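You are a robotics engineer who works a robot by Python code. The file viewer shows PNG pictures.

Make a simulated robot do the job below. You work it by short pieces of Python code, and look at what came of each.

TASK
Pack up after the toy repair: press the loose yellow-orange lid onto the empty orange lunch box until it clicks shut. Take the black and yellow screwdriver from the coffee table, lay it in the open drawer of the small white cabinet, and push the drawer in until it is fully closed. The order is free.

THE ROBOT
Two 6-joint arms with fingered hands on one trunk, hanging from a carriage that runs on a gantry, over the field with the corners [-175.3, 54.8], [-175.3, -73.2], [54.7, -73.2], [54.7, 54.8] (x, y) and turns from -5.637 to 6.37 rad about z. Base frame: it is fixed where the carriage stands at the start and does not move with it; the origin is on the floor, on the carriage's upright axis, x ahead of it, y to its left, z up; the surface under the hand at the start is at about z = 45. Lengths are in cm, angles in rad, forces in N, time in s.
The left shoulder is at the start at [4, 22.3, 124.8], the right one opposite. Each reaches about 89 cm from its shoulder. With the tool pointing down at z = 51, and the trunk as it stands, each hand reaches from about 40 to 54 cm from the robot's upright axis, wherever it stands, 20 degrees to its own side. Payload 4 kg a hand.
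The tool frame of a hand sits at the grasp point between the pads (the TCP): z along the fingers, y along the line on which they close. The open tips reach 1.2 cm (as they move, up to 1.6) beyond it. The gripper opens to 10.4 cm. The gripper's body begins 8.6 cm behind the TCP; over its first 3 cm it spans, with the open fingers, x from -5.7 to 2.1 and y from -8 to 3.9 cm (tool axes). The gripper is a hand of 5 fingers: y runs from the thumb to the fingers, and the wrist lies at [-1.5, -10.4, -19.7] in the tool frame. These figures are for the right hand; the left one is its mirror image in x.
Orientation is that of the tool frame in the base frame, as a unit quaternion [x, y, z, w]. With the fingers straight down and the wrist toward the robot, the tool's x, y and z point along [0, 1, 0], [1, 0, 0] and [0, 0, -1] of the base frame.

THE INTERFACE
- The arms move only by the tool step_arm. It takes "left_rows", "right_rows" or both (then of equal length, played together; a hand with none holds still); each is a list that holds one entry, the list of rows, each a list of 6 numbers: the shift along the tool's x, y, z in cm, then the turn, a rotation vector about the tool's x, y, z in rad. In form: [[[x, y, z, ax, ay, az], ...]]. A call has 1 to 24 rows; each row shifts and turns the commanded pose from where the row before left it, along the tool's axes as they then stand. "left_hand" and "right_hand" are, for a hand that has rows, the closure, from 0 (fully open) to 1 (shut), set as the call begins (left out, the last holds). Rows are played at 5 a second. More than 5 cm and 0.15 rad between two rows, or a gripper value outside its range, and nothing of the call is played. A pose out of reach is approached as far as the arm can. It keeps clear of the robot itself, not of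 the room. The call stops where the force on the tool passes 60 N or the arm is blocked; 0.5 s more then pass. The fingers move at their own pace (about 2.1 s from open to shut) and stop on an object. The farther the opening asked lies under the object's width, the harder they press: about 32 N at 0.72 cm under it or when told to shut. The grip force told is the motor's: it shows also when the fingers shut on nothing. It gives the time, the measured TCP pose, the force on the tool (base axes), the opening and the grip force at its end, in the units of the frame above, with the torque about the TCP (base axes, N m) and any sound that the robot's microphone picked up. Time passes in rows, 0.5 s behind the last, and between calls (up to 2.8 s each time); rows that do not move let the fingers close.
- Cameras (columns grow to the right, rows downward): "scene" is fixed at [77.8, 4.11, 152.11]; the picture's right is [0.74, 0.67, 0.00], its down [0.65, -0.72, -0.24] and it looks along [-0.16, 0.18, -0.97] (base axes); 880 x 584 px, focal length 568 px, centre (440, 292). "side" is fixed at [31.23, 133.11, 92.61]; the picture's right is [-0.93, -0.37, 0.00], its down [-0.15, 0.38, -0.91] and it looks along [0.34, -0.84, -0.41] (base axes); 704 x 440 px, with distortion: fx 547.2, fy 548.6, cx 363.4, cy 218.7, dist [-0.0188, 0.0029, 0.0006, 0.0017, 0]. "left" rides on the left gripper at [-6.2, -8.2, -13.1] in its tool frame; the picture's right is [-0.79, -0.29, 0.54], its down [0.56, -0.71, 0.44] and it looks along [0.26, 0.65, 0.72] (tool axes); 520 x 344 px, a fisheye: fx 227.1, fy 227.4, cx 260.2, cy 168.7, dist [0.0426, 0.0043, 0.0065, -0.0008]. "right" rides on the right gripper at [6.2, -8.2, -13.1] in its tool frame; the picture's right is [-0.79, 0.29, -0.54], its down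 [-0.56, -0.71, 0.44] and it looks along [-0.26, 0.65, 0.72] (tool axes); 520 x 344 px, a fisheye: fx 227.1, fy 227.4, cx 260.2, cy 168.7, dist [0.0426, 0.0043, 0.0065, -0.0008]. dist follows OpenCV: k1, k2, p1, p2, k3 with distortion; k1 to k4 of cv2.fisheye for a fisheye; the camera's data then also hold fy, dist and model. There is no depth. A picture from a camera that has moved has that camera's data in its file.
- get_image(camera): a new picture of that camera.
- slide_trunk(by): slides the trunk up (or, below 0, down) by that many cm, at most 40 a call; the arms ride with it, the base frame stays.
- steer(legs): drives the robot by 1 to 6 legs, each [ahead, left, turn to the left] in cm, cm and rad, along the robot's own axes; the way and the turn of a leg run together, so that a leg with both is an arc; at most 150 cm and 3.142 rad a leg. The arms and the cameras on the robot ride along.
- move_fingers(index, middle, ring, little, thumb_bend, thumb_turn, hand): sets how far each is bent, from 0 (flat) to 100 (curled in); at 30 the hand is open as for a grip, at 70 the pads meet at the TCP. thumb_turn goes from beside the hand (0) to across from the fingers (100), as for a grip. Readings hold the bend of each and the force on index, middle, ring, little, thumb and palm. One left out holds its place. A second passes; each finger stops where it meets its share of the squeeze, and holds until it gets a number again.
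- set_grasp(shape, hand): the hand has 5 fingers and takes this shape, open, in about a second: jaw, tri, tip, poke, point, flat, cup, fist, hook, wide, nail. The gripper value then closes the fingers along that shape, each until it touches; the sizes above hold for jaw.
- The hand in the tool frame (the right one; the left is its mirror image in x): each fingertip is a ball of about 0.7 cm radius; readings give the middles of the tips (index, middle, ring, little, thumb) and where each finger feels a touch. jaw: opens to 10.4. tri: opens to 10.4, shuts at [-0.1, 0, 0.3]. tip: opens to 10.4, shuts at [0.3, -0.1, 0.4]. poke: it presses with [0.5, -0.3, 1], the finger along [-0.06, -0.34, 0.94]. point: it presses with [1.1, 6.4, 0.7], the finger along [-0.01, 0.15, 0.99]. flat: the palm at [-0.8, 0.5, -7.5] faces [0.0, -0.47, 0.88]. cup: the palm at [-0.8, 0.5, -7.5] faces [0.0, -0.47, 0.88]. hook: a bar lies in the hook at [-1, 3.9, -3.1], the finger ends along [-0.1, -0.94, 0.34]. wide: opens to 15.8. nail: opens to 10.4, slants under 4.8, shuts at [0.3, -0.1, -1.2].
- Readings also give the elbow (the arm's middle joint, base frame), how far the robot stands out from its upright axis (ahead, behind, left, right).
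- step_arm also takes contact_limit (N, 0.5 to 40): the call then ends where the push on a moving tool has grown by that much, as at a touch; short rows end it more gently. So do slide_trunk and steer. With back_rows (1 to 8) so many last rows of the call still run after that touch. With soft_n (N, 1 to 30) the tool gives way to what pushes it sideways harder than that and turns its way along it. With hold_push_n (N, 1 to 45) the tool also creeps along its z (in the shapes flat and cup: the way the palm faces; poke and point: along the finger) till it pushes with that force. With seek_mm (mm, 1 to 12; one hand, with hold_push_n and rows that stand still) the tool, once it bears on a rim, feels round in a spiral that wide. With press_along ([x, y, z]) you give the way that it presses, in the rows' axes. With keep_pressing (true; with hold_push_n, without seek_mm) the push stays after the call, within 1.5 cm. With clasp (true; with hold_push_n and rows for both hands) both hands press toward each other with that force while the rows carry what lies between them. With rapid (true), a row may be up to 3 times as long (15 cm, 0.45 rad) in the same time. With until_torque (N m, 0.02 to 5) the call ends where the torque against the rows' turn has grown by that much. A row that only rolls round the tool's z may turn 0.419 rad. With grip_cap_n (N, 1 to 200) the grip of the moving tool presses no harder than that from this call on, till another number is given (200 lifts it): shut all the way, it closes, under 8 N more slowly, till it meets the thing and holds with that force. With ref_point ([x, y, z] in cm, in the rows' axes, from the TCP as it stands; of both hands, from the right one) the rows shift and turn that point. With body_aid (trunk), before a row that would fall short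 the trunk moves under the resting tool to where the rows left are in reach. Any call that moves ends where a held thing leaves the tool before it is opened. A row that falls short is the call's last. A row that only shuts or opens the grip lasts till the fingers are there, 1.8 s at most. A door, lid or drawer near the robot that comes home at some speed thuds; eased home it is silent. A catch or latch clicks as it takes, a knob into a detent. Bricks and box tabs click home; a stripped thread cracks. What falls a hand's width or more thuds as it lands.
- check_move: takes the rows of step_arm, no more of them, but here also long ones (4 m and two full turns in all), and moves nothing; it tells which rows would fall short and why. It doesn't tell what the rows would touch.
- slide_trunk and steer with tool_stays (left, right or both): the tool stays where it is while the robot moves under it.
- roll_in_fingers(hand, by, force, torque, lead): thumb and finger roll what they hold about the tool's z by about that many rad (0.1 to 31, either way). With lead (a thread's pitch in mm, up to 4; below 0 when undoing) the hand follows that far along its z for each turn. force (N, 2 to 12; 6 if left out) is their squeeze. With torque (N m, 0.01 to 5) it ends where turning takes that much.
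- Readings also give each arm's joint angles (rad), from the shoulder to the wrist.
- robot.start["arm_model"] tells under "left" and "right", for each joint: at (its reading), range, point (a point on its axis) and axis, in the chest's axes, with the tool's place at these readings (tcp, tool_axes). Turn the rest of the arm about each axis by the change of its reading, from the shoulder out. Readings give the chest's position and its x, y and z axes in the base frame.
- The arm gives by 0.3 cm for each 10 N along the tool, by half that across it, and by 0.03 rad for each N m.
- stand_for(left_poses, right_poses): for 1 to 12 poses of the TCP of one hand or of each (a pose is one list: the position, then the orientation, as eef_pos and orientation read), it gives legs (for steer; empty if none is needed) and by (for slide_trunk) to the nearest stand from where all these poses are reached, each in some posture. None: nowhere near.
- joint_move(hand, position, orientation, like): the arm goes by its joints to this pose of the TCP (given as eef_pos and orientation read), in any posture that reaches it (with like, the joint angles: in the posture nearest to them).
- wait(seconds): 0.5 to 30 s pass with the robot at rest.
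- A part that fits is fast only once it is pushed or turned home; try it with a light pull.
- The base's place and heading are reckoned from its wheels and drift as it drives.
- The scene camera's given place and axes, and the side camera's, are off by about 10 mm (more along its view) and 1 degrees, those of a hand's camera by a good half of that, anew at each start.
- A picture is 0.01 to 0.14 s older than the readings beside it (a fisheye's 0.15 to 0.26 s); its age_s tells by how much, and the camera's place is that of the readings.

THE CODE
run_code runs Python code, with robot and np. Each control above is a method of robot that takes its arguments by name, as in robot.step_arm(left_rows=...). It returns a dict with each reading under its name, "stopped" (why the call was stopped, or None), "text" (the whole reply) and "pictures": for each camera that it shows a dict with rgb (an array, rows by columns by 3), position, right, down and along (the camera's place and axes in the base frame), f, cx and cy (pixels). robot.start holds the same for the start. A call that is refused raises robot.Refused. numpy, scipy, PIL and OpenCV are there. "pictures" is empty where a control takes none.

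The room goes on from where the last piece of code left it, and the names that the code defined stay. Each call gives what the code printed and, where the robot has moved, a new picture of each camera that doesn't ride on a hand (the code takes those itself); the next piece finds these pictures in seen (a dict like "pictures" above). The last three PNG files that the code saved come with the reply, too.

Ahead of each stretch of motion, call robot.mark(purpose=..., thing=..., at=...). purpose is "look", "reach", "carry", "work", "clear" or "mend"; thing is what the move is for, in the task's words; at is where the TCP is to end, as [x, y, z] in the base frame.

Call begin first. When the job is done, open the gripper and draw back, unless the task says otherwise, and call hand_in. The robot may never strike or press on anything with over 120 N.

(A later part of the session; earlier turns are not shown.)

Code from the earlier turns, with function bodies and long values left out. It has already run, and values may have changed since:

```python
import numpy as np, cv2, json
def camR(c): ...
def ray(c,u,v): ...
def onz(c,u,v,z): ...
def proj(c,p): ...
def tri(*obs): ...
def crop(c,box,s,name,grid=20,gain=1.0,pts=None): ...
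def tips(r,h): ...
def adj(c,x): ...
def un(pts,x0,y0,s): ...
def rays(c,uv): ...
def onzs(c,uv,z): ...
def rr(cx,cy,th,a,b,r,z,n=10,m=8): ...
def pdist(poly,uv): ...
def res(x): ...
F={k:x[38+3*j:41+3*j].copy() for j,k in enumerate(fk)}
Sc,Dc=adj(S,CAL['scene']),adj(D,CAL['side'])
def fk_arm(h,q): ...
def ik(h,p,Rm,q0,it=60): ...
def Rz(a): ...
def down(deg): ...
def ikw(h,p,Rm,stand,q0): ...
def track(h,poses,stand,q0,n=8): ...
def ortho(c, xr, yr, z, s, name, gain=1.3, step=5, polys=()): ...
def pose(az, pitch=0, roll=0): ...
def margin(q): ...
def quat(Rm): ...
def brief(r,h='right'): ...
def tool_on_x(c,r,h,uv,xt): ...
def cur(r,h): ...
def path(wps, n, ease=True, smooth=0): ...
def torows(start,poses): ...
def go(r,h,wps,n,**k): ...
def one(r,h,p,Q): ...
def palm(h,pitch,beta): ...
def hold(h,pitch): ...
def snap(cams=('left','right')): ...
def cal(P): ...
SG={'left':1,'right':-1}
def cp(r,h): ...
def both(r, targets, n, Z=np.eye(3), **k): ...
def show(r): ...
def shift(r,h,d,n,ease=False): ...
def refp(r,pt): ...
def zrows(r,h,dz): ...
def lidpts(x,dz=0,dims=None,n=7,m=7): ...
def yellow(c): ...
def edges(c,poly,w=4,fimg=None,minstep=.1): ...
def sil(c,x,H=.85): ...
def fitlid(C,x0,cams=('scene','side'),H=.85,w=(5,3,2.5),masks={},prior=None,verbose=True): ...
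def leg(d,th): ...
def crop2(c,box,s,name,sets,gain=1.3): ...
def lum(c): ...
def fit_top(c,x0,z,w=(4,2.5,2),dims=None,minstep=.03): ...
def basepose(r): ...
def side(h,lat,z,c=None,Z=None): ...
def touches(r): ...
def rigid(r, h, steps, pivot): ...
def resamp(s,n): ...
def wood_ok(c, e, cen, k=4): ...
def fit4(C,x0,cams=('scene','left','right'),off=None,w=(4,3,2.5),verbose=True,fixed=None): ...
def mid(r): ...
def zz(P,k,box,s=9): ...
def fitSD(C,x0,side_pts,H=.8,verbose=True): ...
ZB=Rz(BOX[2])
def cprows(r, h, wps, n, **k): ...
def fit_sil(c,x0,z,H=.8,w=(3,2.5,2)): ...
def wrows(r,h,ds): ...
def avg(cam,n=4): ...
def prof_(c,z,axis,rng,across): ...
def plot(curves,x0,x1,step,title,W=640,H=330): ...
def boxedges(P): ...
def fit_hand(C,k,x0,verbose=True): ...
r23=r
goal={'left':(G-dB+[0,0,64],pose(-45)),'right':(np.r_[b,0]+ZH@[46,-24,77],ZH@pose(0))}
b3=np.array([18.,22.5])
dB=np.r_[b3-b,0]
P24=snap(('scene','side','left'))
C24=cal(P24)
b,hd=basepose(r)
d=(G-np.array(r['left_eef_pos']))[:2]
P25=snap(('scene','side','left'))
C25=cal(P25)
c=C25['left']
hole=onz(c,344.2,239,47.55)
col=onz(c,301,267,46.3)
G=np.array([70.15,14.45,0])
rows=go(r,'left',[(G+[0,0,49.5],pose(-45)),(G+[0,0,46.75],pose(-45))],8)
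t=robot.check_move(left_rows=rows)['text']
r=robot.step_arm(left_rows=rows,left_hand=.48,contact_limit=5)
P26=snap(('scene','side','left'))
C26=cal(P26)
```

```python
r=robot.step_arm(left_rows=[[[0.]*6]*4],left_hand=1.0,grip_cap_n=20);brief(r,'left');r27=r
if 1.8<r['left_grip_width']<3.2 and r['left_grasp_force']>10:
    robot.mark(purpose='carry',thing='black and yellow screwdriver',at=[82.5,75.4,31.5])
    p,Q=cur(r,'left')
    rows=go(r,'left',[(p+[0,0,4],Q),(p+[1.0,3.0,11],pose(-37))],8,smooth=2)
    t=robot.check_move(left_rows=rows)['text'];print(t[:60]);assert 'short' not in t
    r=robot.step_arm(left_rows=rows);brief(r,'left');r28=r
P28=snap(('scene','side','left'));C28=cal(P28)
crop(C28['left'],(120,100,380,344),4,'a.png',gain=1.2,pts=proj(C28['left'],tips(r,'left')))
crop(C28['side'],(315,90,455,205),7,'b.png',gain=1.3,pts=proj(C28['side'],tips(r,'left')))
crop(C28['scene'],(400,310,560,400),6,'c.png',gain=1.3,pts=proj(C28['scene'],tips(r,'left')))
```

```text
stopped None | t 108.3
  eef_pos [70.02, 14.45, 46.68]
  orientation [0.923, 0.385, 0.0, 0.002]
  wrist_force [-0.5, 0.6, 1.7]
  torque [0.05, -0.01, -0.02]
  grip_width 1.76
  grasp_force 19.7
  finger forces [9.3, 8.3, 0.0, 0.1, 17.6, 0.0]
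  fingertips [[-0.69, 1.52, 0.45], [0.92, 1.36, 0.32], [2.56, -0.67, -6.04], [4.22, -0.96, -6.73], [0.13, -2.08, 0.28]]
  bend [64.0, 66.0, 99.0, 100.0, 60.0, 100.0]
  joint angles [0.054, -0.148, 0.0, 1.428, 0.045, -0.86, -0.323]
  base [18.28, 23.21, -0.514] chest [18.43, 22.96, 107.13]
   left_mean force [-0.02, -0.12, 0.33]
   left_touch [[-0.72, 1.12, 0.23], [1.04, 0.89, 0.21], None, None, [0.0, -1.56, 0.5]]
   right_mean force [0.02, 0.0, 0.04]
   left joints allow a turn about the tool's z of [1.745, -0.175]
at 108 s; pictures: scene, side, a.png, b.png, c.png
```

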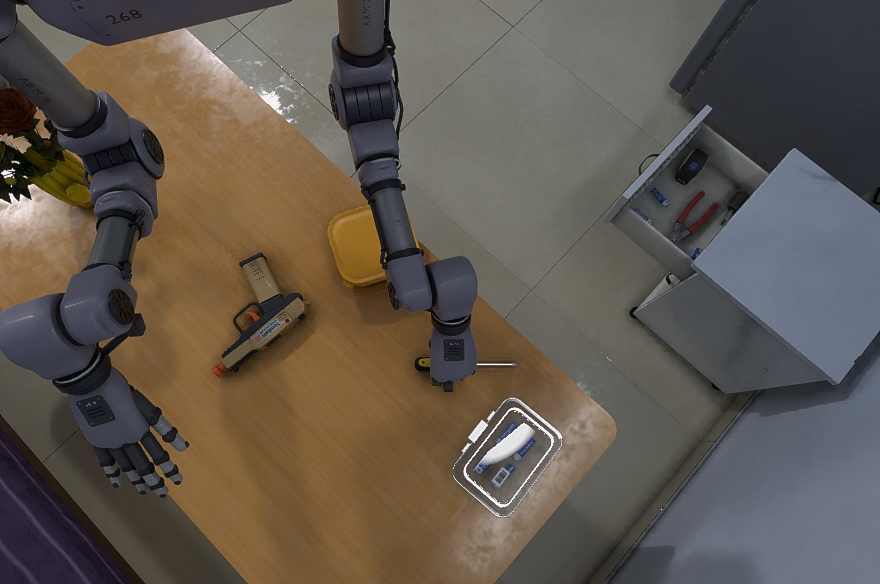

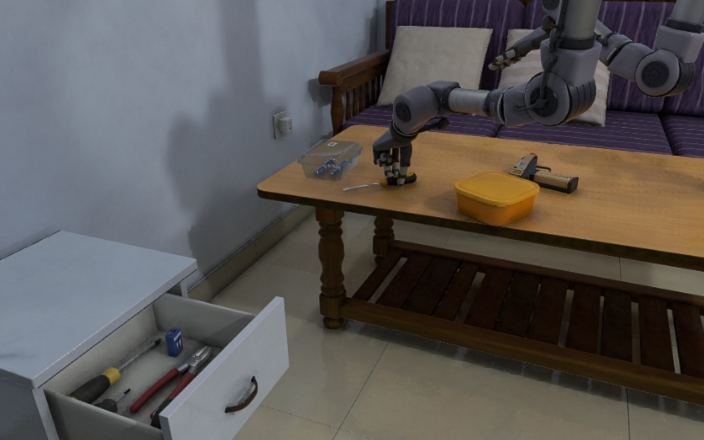

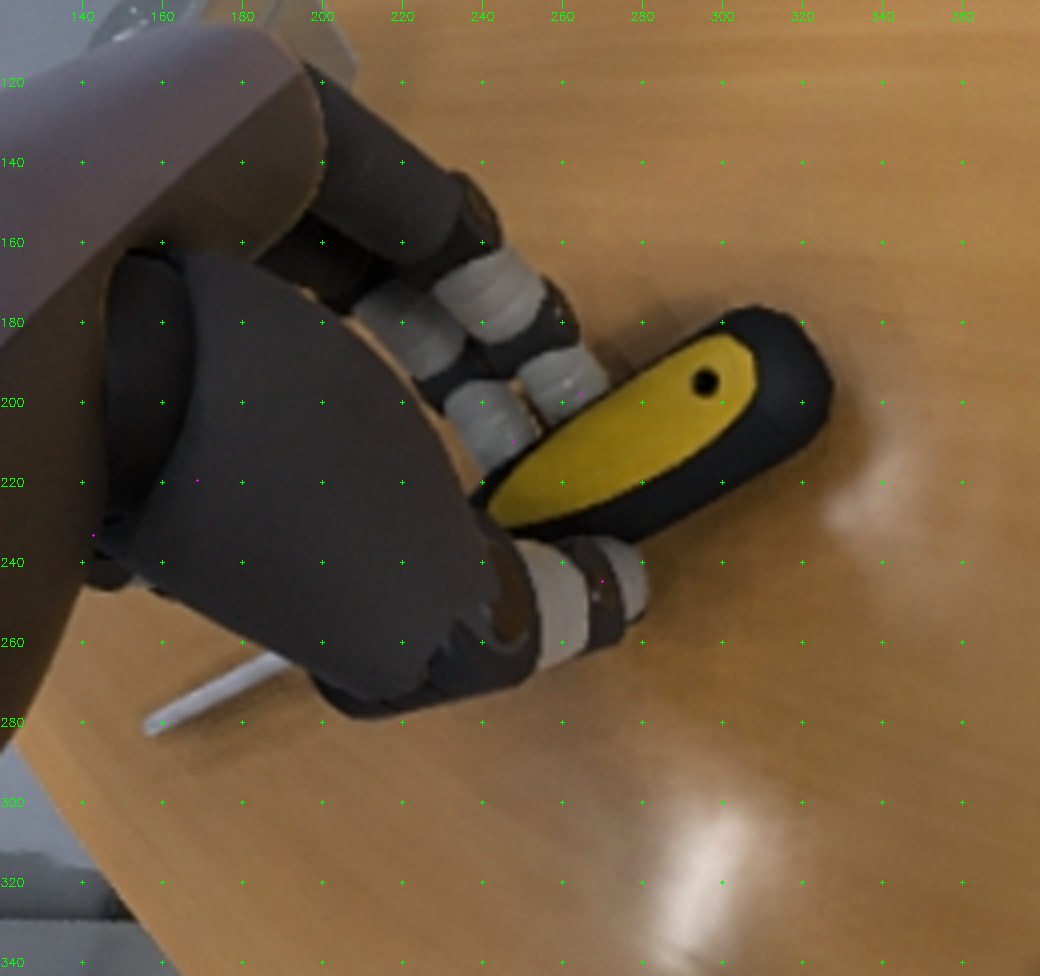

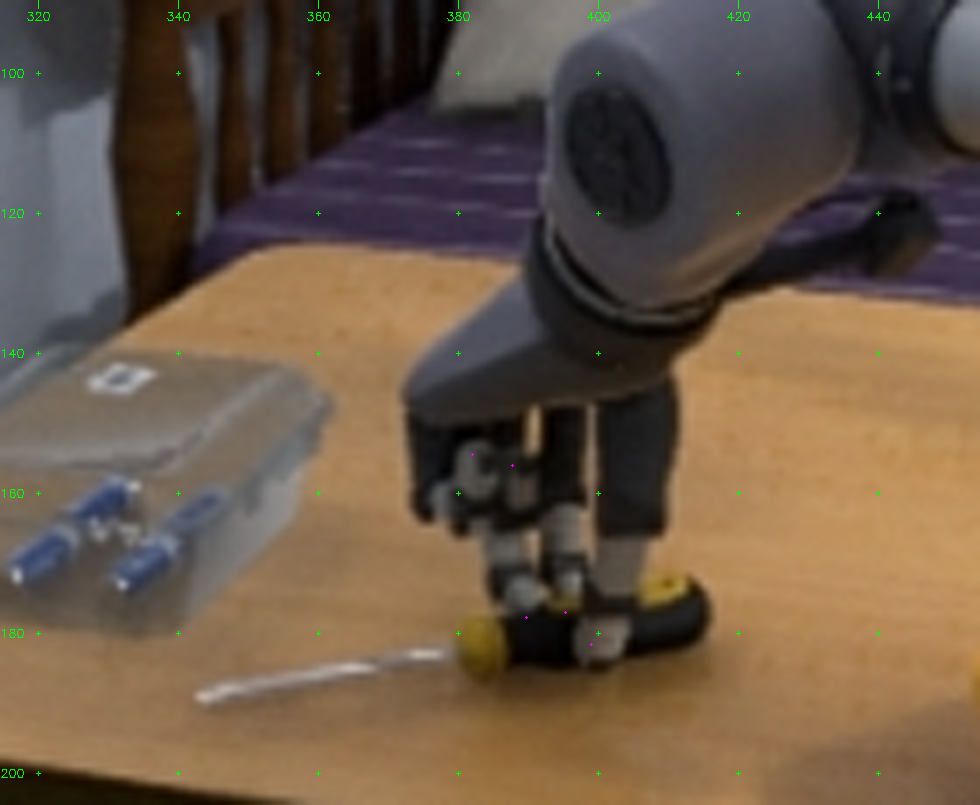

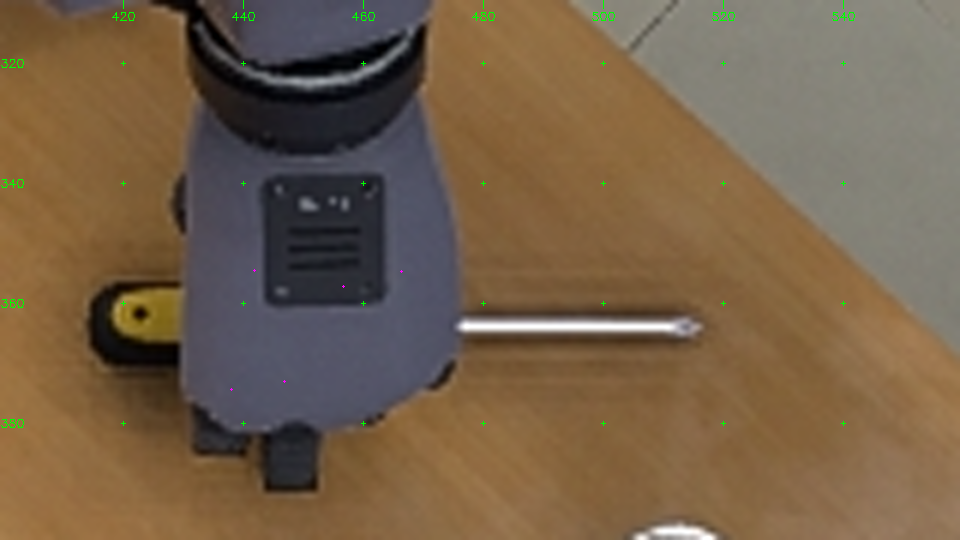

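```python
robot.mark(purpose='carry',thing='black and yellow screwdriver',at=[82.7,75.5,31.5])
r=r27;p,Q=cur(r,'left');b,hd=basepose(r);ZH=Rz(hd)
b4=np.array([31.,54.]);PL=np.array([82.7,75.5])
rows=go(r,'left',[(p+[0,0,3.5],Q),(np.r_[b,0]+ZH@np.r_[PL-b4,56],ZH@pose(2.3,-10))],8,smooth=2)
t=robot.check_move(left_rows=rows)['text'];print(t[:60]);assert 'short' not in t
r=robot.step_arm(left_rows=rows);brief(r,'left');r28=r
if r['stopped'] is None and r['left_grip_width']>1.4:
    r=robot.steer(legs=[leg(Rz(-hd)[:2,:2]@(b4-b),-hd)]);brief(r,'left');r29=r
P29=snap(('scene','side','left'));C29=cal(P29)
crop(C29['left'],(120,60,460,344),3,'a.png',gain=1.3,pts=np.r_[proj(C29['left'],tips(r,'left')),proj(C29['left'],[F[k] for k in F if k not in('hole','tip','label')])])
crop(C29['side'],(0,130,320,440),3,'b.png',gain=1.3,pts=proj(C29['side'],tips(r,'left')))
crop(C29['scene'],(590,70,830,300),4,'c.png',gain=1.3,pts=proj(C29['scene'],tips(r,'left')))
```

```text
every row is in reach
left fingertips at the last pose, as n
stopped None | t 110.3
  eef_pos [74.0, 15.97, 56.0]
  orientation [0.85, 0.519, -0.043, -0.077]
  wrist_force [-0.8, -0.2, -0.1]
  torque [0.02, 0.02, -0.05]
  grip_width 1.69
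  grasp_force 20.2
  finger forces [10.1, 7.8, 0.1, 0.1, 17.3, 0.1]
  fingertips [[-0.69, 1.52, 0.45], [0.96, 1.31, 0.3], [2.65, -0.47, -6.57], [4.34, -0.73, -7.12], [0.01, -2.01, 0.28]]
  bend [64.0, 66.0, 100.0, 100.0, 60.0, 100.0]
  joint angles [0.208, -0.161, 0.0, 1.541, -0.188, -1.281, 0.045]
  base [18.28, 23.21, -0.514] chest [18.44, 22.94, 107.13]
   left_touch [[-0.74, 1.11, 0.25], [0.87, 0.91, 0.17], None, None, [-0.08, -1.49, 0.4]]
   left joints allow a turn about the tool's z of [1.92, 0.0]
stopped None | t 112.7
  eef_pos [82.86, 74.87, 55.82]
  orientation [0.692, 0.716, -0.06, -0.063]
  wrist_force [-0.1, -0.1, -0.7]
  torque [0.04, 0.01, -0.03]
  grip_width 1.69
  grasp_force 20.4
  finger forces [10.6, 6.9, 0.0, 0.1, 17.1, 0.0]
  fingertips [[-0.69, 1.52, 0.45], [0.96, 1.31, 0.3], [2.65, -0.47, -6.57], [4.34, -0.73, -7.12], [0.0, -1.89, 0.25]]
  bend [64.0, 66.0, 100.0, 100.0, 60.0, 100.0]
  joint angles [0.208, -0.161, 0.0, 1.541, -0.187, -1.279, 0.044]
  base [30.51, 53.76, -0.009] chest [31.07, 53.88, 107.11]
   left_touch [[-0.75, 1.15, 0.31], [0.88, 0.85, 0.15], None, None, [-0.08, -1.54, 0.32]]
at 113 s; pictures: scene, side, a.png, b.png, c.png
```

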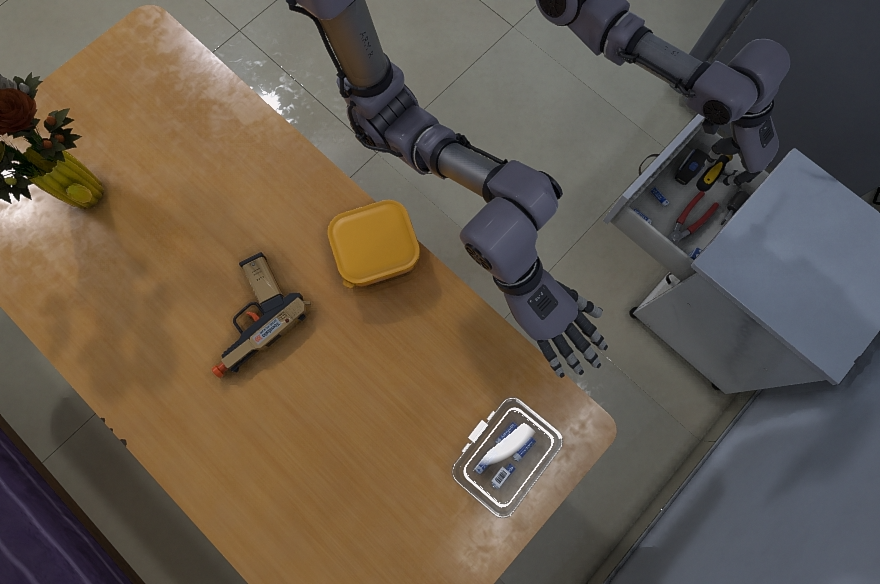

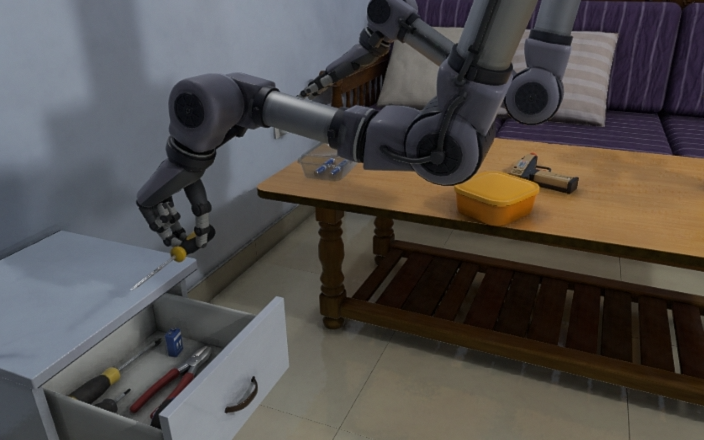

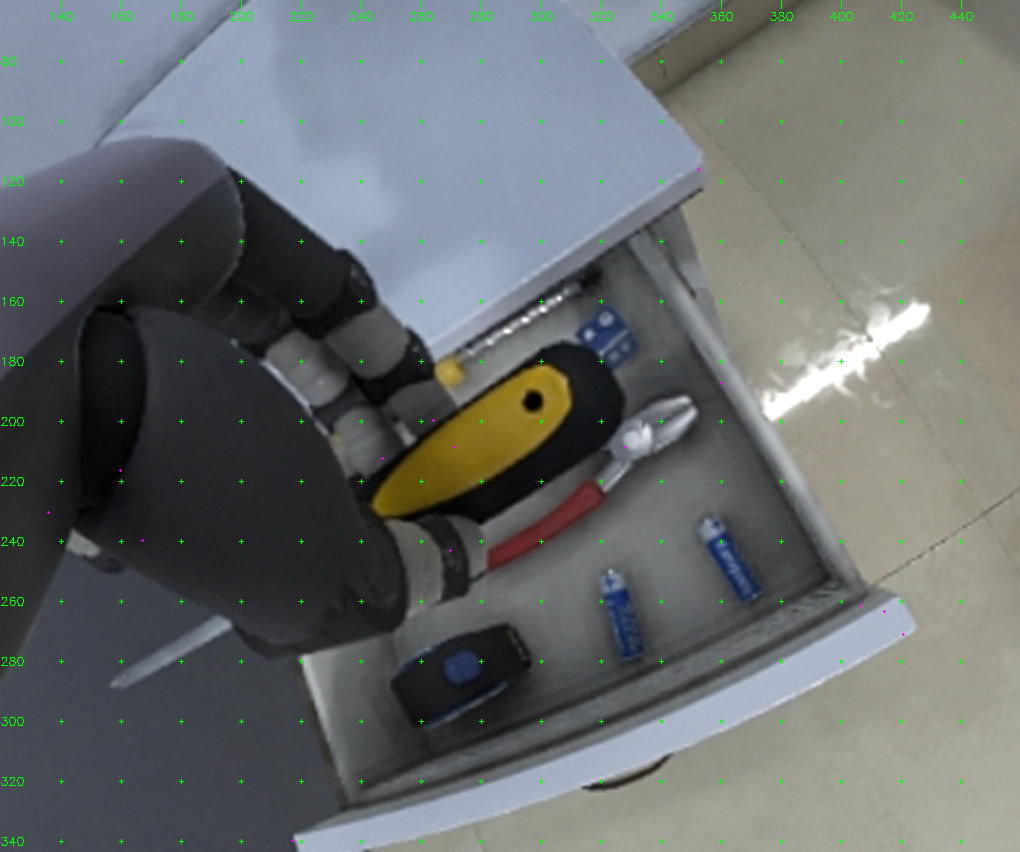

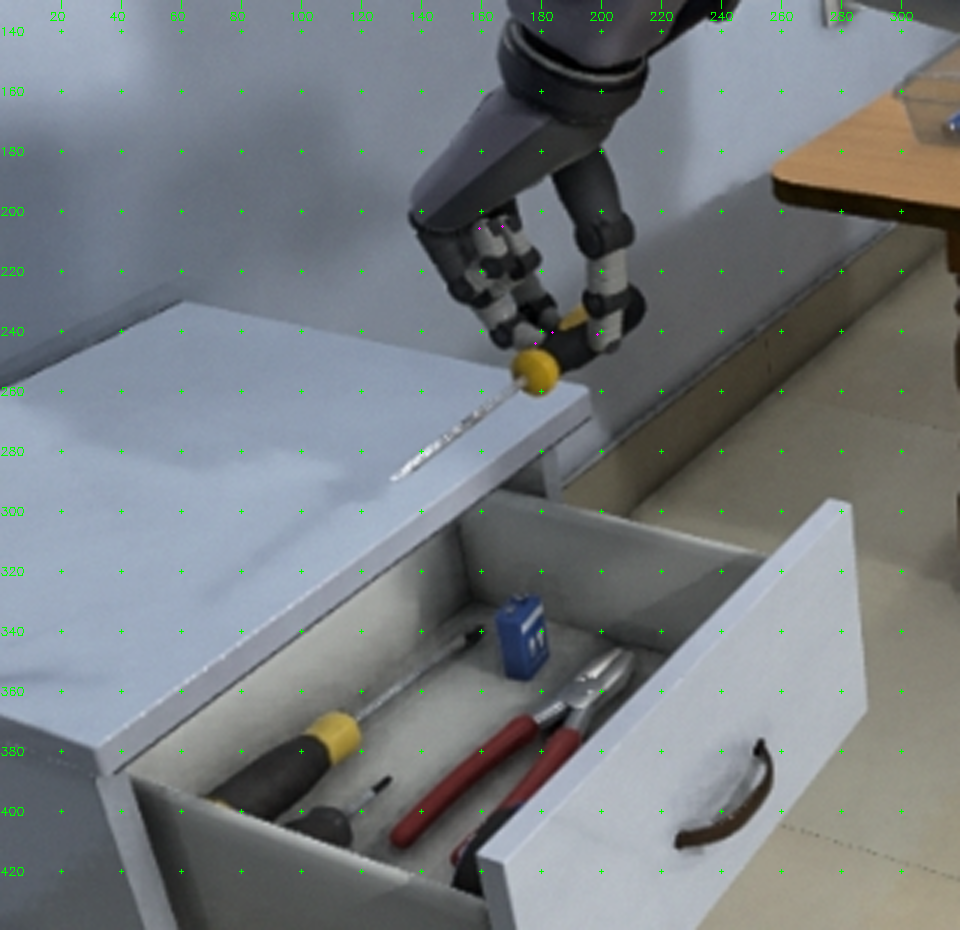

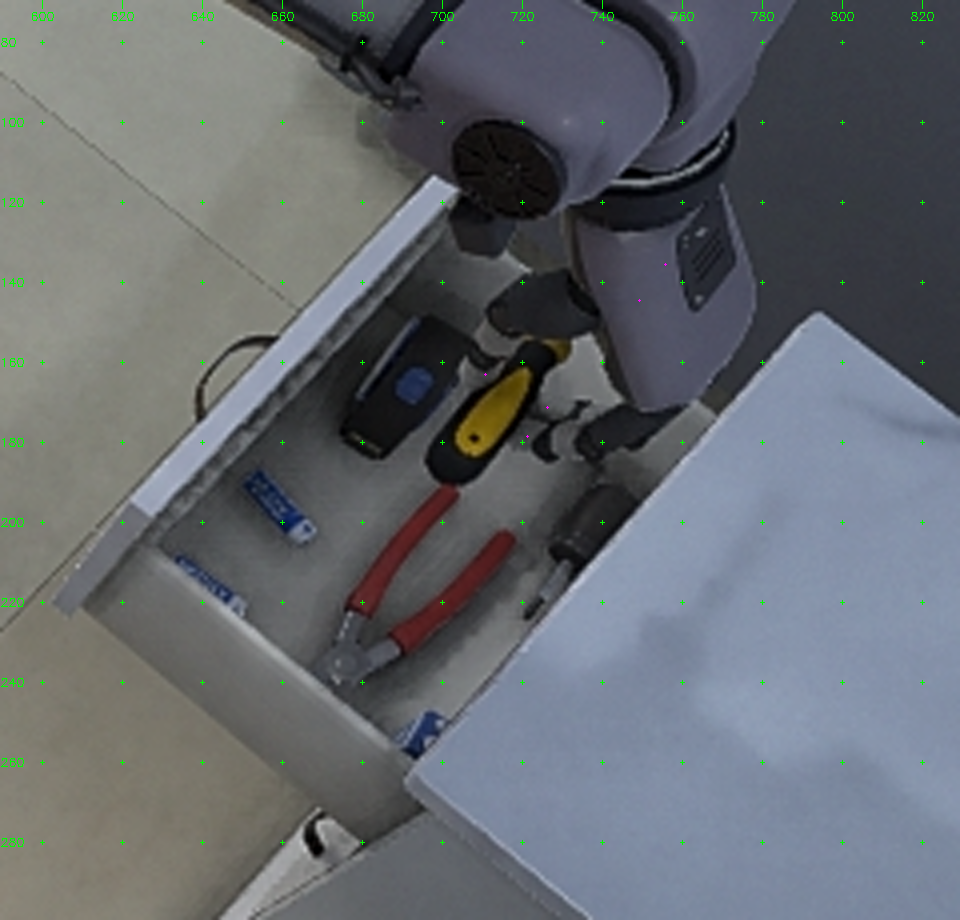

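```python
r=robot.slide_trunk(by=-10);brief(r,'left');r30=r
P30=snap(('scene','side','left'));C30=cal(P30)
crop(C30['left'],(200,60,500,344),4,'a.png',gain=1.5,grid=10)
crop(C29['left'],(220,100,440,344),4,'b.png',gain=1.5,grid=10)
crop(C30['side'],(60,200,320,440),4,'c.png',gain=1.3,pts=proj(C30['side'],tips(r,'left')))
```

```text
stopped None | t 114.5
  eef_pos [82.86, 75.17, 46.0]
  orientation [0.692, 0.717, -0.06, -0.064]
  wrist_force [0.7, -0.6, -1.1]
  torque [0.01, 0.01, 0.0]
  grip_width 1.69
  grasp_force 20.2
  finger forces [10.7, 6.9, 0.0, 0.1, 17.1, 0.0]
  fingertips [[-0.69, 1.52, 0.45], [0.96, 1.31, 0.3], [2.65, -0.47, -6.57], [4.34, -0.73, -7.12], [0.0, -1.89, 0.25]]
  bend [64.0, 66.0, 100.0, 100.0, 60.0, 100.0]
  joint angles [0.208, -0.161, 0.0, 1.543, -0.188, -1.281, 0.042]
  base [31.08, 53.99, 0.0] chest [31.01, 54.0, 97.04]
   left_touch [[-0.71, 1.09, 0.31], [0.91, 0.95, 0.2], None, None, [-0.13, -1.46, 0.36]]
at 114 s; pictures: scene, side, a.png, b.png, c.png
```

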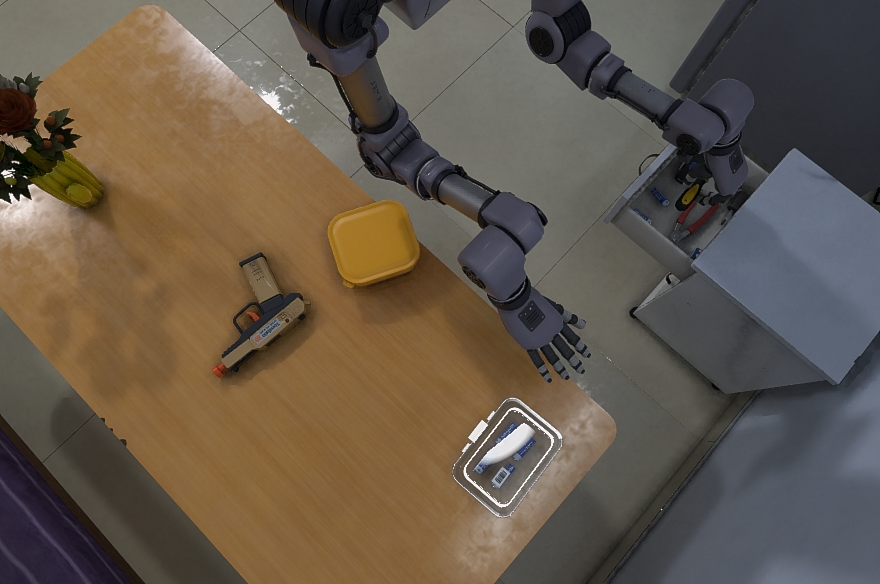

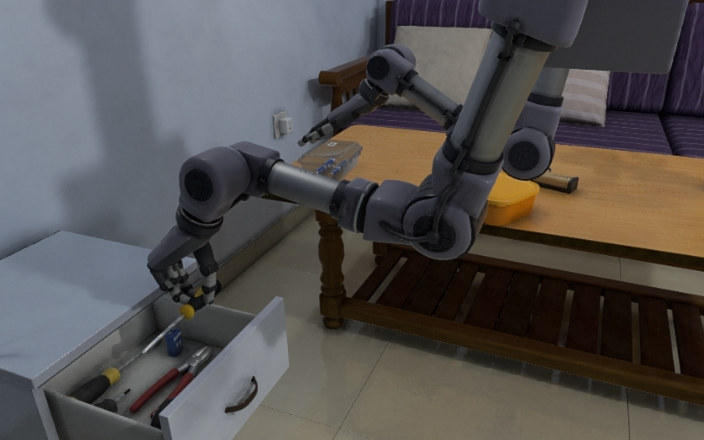

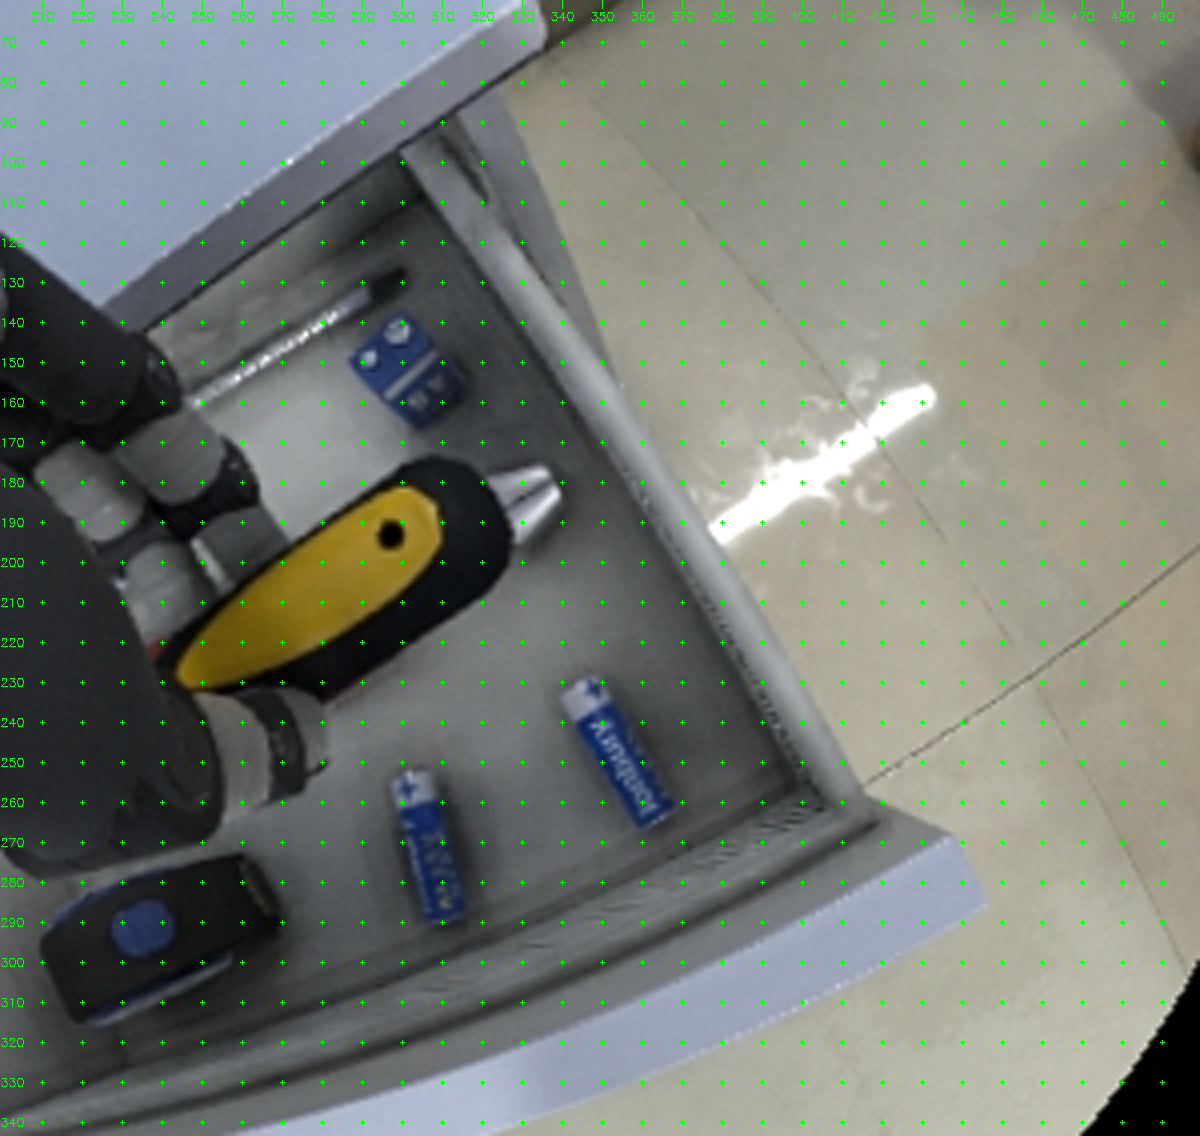

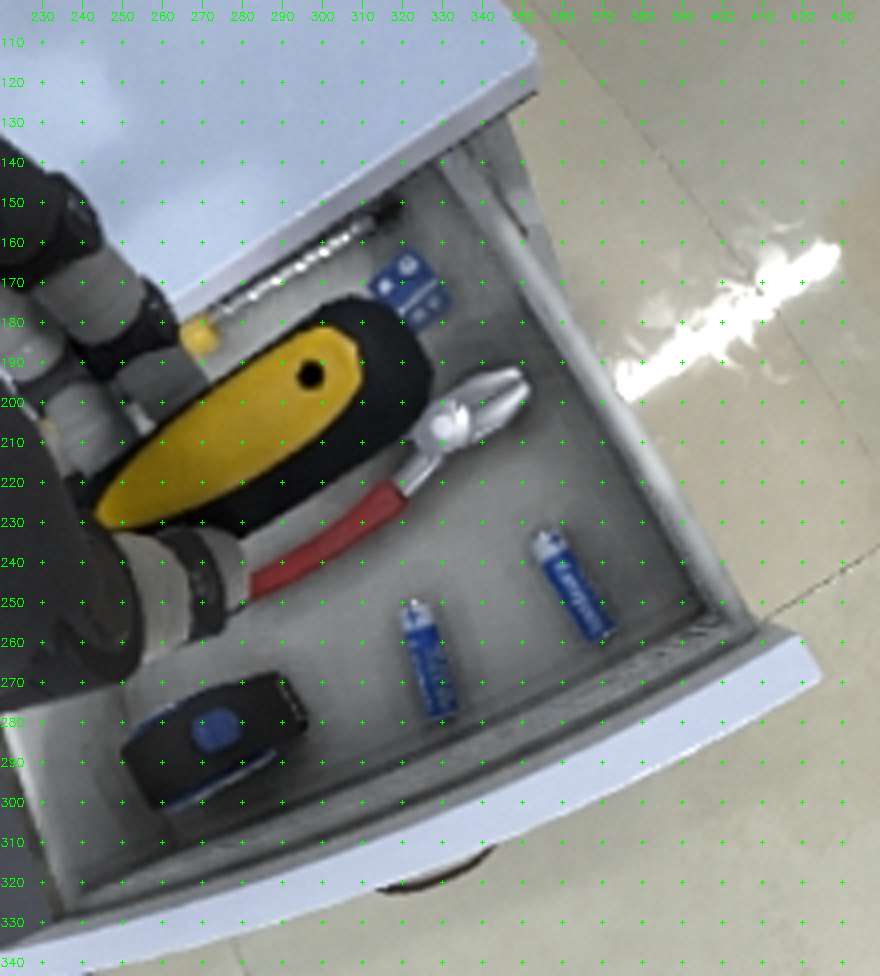

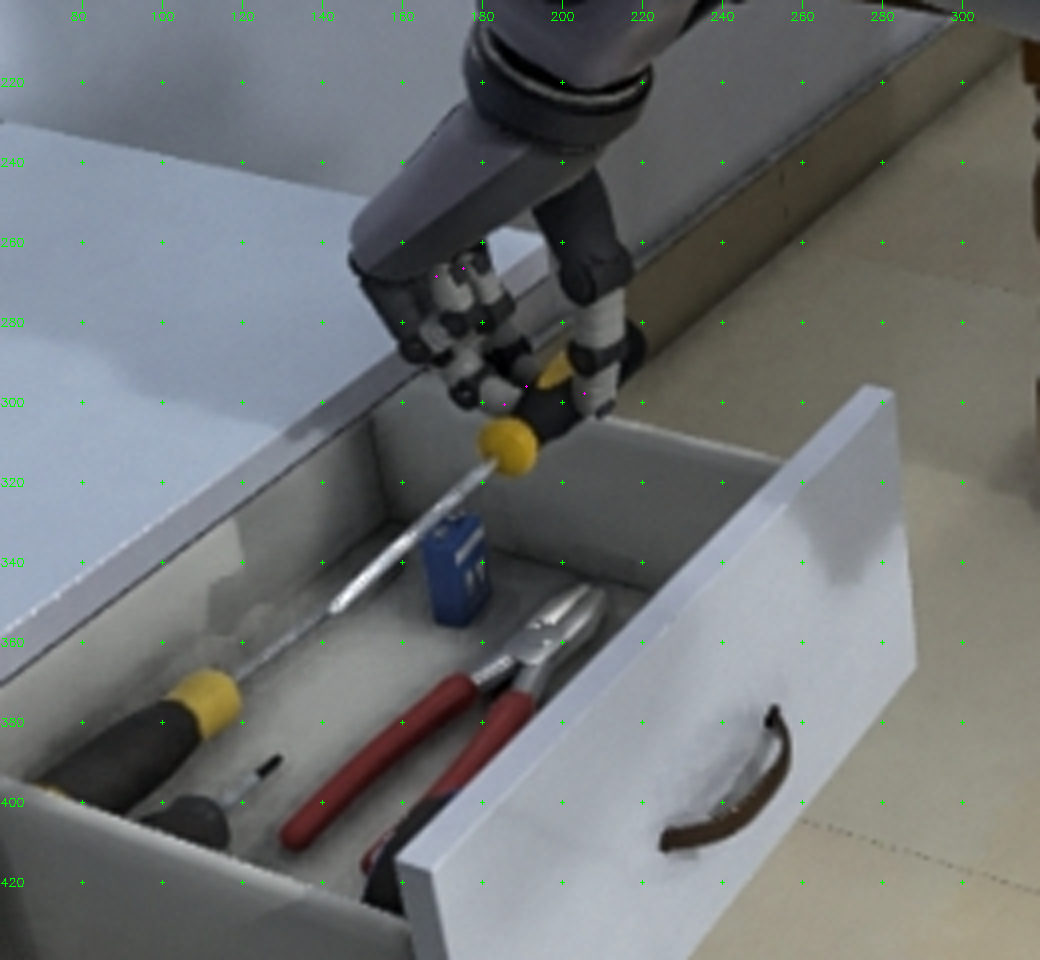

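```python
a,bb=C30['left'],C29['left'];sc,sd=C30['scene'],C30['side']
obs={'batA+':[(a,346,230.5),(bb,355.5,233)],'batB+':[(a,302.5,253),(bb,323,250.5)],'plier tip':[(a,337,179.5),(bb,350.5,194)],'tape btn':[(a,235.3,291),(bb,273.3,282)],
'front corner':[(a,446.5,285),(bb,425,268.5)],'9V terminal':[(a,299,142.3),(bb,321.3,165.5)]}
for k,o in obs.items(): print(k,*tri(*o))
print('scene frame: tape btn',tri((sc,693,165.5),(a,235.3,291)),'batB',tri((sc,666.5,203),(a,302.5,253)),'pivot',tri((sd,193,361),(bb,331.5,206)),F['plier pivot'],F['front outer -y'])
for nm,c,uv,z in[('batA+',a,(346,229),30.5),('batB+',a,(302.5,251.5),30.5),('pivot',bb,(331.5,206),30.7),('red start outer',bb,(321.5,225.5),30.5),('red mid outer',bb,(300,241),30.5),('red far outer',bb,(283,249),30.5),('metal outer',bb,(329,214),30.3),('jaw outer',bb,(342,206),30.3),
 ('tape edge1',a,(258,273),33),('tape edge2',a,(228,280),34),('wall -y floor',a,(360,191),29.8),('wall -y top',a,(358,176),39.3),('front wall floor',a,(340,289),29.8),('front wall top in',a,(320,299),39.3)]:
    print(nm,onz(c,*uv,z))
p,Q=cur(r30,'left')
tp=tri((a,158,288),(sd,142,352))[0];cl=onz(sd,186,311,tp[2]+.0);print('tip',tp,'tool',Q.T@(tp-p),'collar',cl,Q.T@(cl-p))
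print('tip scene+side 29',tri((C29['side'],130,289.5),(C29['left'],158,288))[0]-np.array(r29['left_eef_pos']))
print('hole',tri((a,297.2,193.3),(sc,686,200))[0]-p)
print('thumb seen',tri((sd,207.5,299),(a,269,243))[0],tips(r30,'left')[4])
```

```text
batA+ [79.938 70.572 41.69 ] [0.18, 0.18]
batB+ [80.309 75.789 38.305] [0.07, 0.07]
plier tip [85.901 69.065 35.697] [0.4, 0.4]
tape btn [79.327 84.128 39.327] [0.05, 0.05]
front corner [71.934 65.434 39.945] [0.28, 0.28]
9V terminal [92.146 70.587 36.45 ] [0.35, 0.35]
scene frame: tape btn (array([79.039, 80.591, 44.005]), [0.06, 0.06]) batB (array([80.801, 78.009, 31.244]), [0.25, 0.25]) pivot (array([87.459, 72.799, 30.115]), [0.21, 0.21]) [87.056 73.393 30.68 ] [72.551 66.001 42.727]
batA+ [81.207 71.765 30.5  ]
batB+ [81.306 78.25  30.5  ]
pivot [87.136 72.625 30.7  ]
red start outer [85.048 75.832 30.5  ]
red mid outer [84.447 80.601 30.5  ]
red far outer [84.581 84.227 30.5  ]
metal outer [86.212 73.736 30.3  ]
jaw outer [86.257 71.054 30.3  ]
tape edge1 [80.963 84.306 33.   ]
tape edge2 [81.589 88.617 34.   ]
wall -y floor [84.67  67.776 29.8  ]
wall -y top [83.802 67.508 39.3  ]
front wall floor [74.691 76.013 29.8  ]
front wall top in [75.548 75.791 39.3  ]
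tip [81.62  88.746 45.461] tool [13.606 -0.641  0.781] collar [82.188 78.467 45.461] [ 3.313 -0.449  0.656]
tip scene+side 29 [-1.197 13.647 -0.567]
hole [-0.224 -3.528  0.881]
thumb seen [80.827 75.107 45.981] [80.957 75.103 46.084]
at 114 s; pictures: none, as the robot has not moved
```

```python
QP=pose(-1.3,-5);TP_=np.array([83.35,74.1,0])
robot.mark(purpose='carry',thing='black and yellow screwdriver',at=[83.35,74.1,31.5])
rows=go(r30,'left',[(TP_+[0,0.3,39],QP),(TP_+[0,0,33.4],QP)],9,smooth=2)
t=robot.check_move(left_rows=rows)['text'];print(t[:60]);assert 'short' not in t
r=robot.step_arm(left_rows=rows);brief(r,'left');r31=r
P31=snap(('scene','side','left'));C31=cal(P31)
crop(C31['left'],(120,40,460,344),3,'a.png',gain=1.6,pts=proj(C31['left'],tips(r,'left')))
crop(C31['side'],(100,230,320,440),5,'c.png',gain=1.3,pts=proj(C31['side'],tips(r,'left')))
crop(C31['scene'],(600,120,780,280),5,'b.png',gain=1.5,pts=proj(C31['scene'],tips(r,'left')))
```

```text
every row is in reach
left fingertips at the last pose, as n
stopped None | t 117.5
  eef_pos [83.4, 73.92, 33.32]
  orientation [0.713, 0.7, -0.031, -0.032]
  wrist_force [-0.2, -0.6, -0.4]
  torque [0.0, -0.01, 0.0]
  grip_width 1.69
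  grasp_force 20.0
  finger forces [10.7, 6.8, 0.0, 0.1, 17.2, 0.0]
  fingertips [[-0.69, 1.52, 0.45], [0.96, 1.31, 0.3], [2.65, -0.47, -6.57], [4.34, -0.73, -7.12], [0.0, -1.89, 0.25]]
  bend [64.0, 66.0, 100.0, 100.0, 60.0, 100.0]
  joint angles [0.213, -0.133, 0.0, 1.1, -0.169, -0.759, 0.066]
  base [31.08, 53.99, 0.0] chest [30.99, 54.0, 97.04]
   left_touch [[-0.68, 1.08, 0.28], [0.91, 0.93, 0.23], None, None, [-0.05, -1.43, 0.32]]
   left joints allow a turn about the tool's z of [1.222, -0.349]
at 117 s; pictures: scene, side, a.png, c.png, b.png
```

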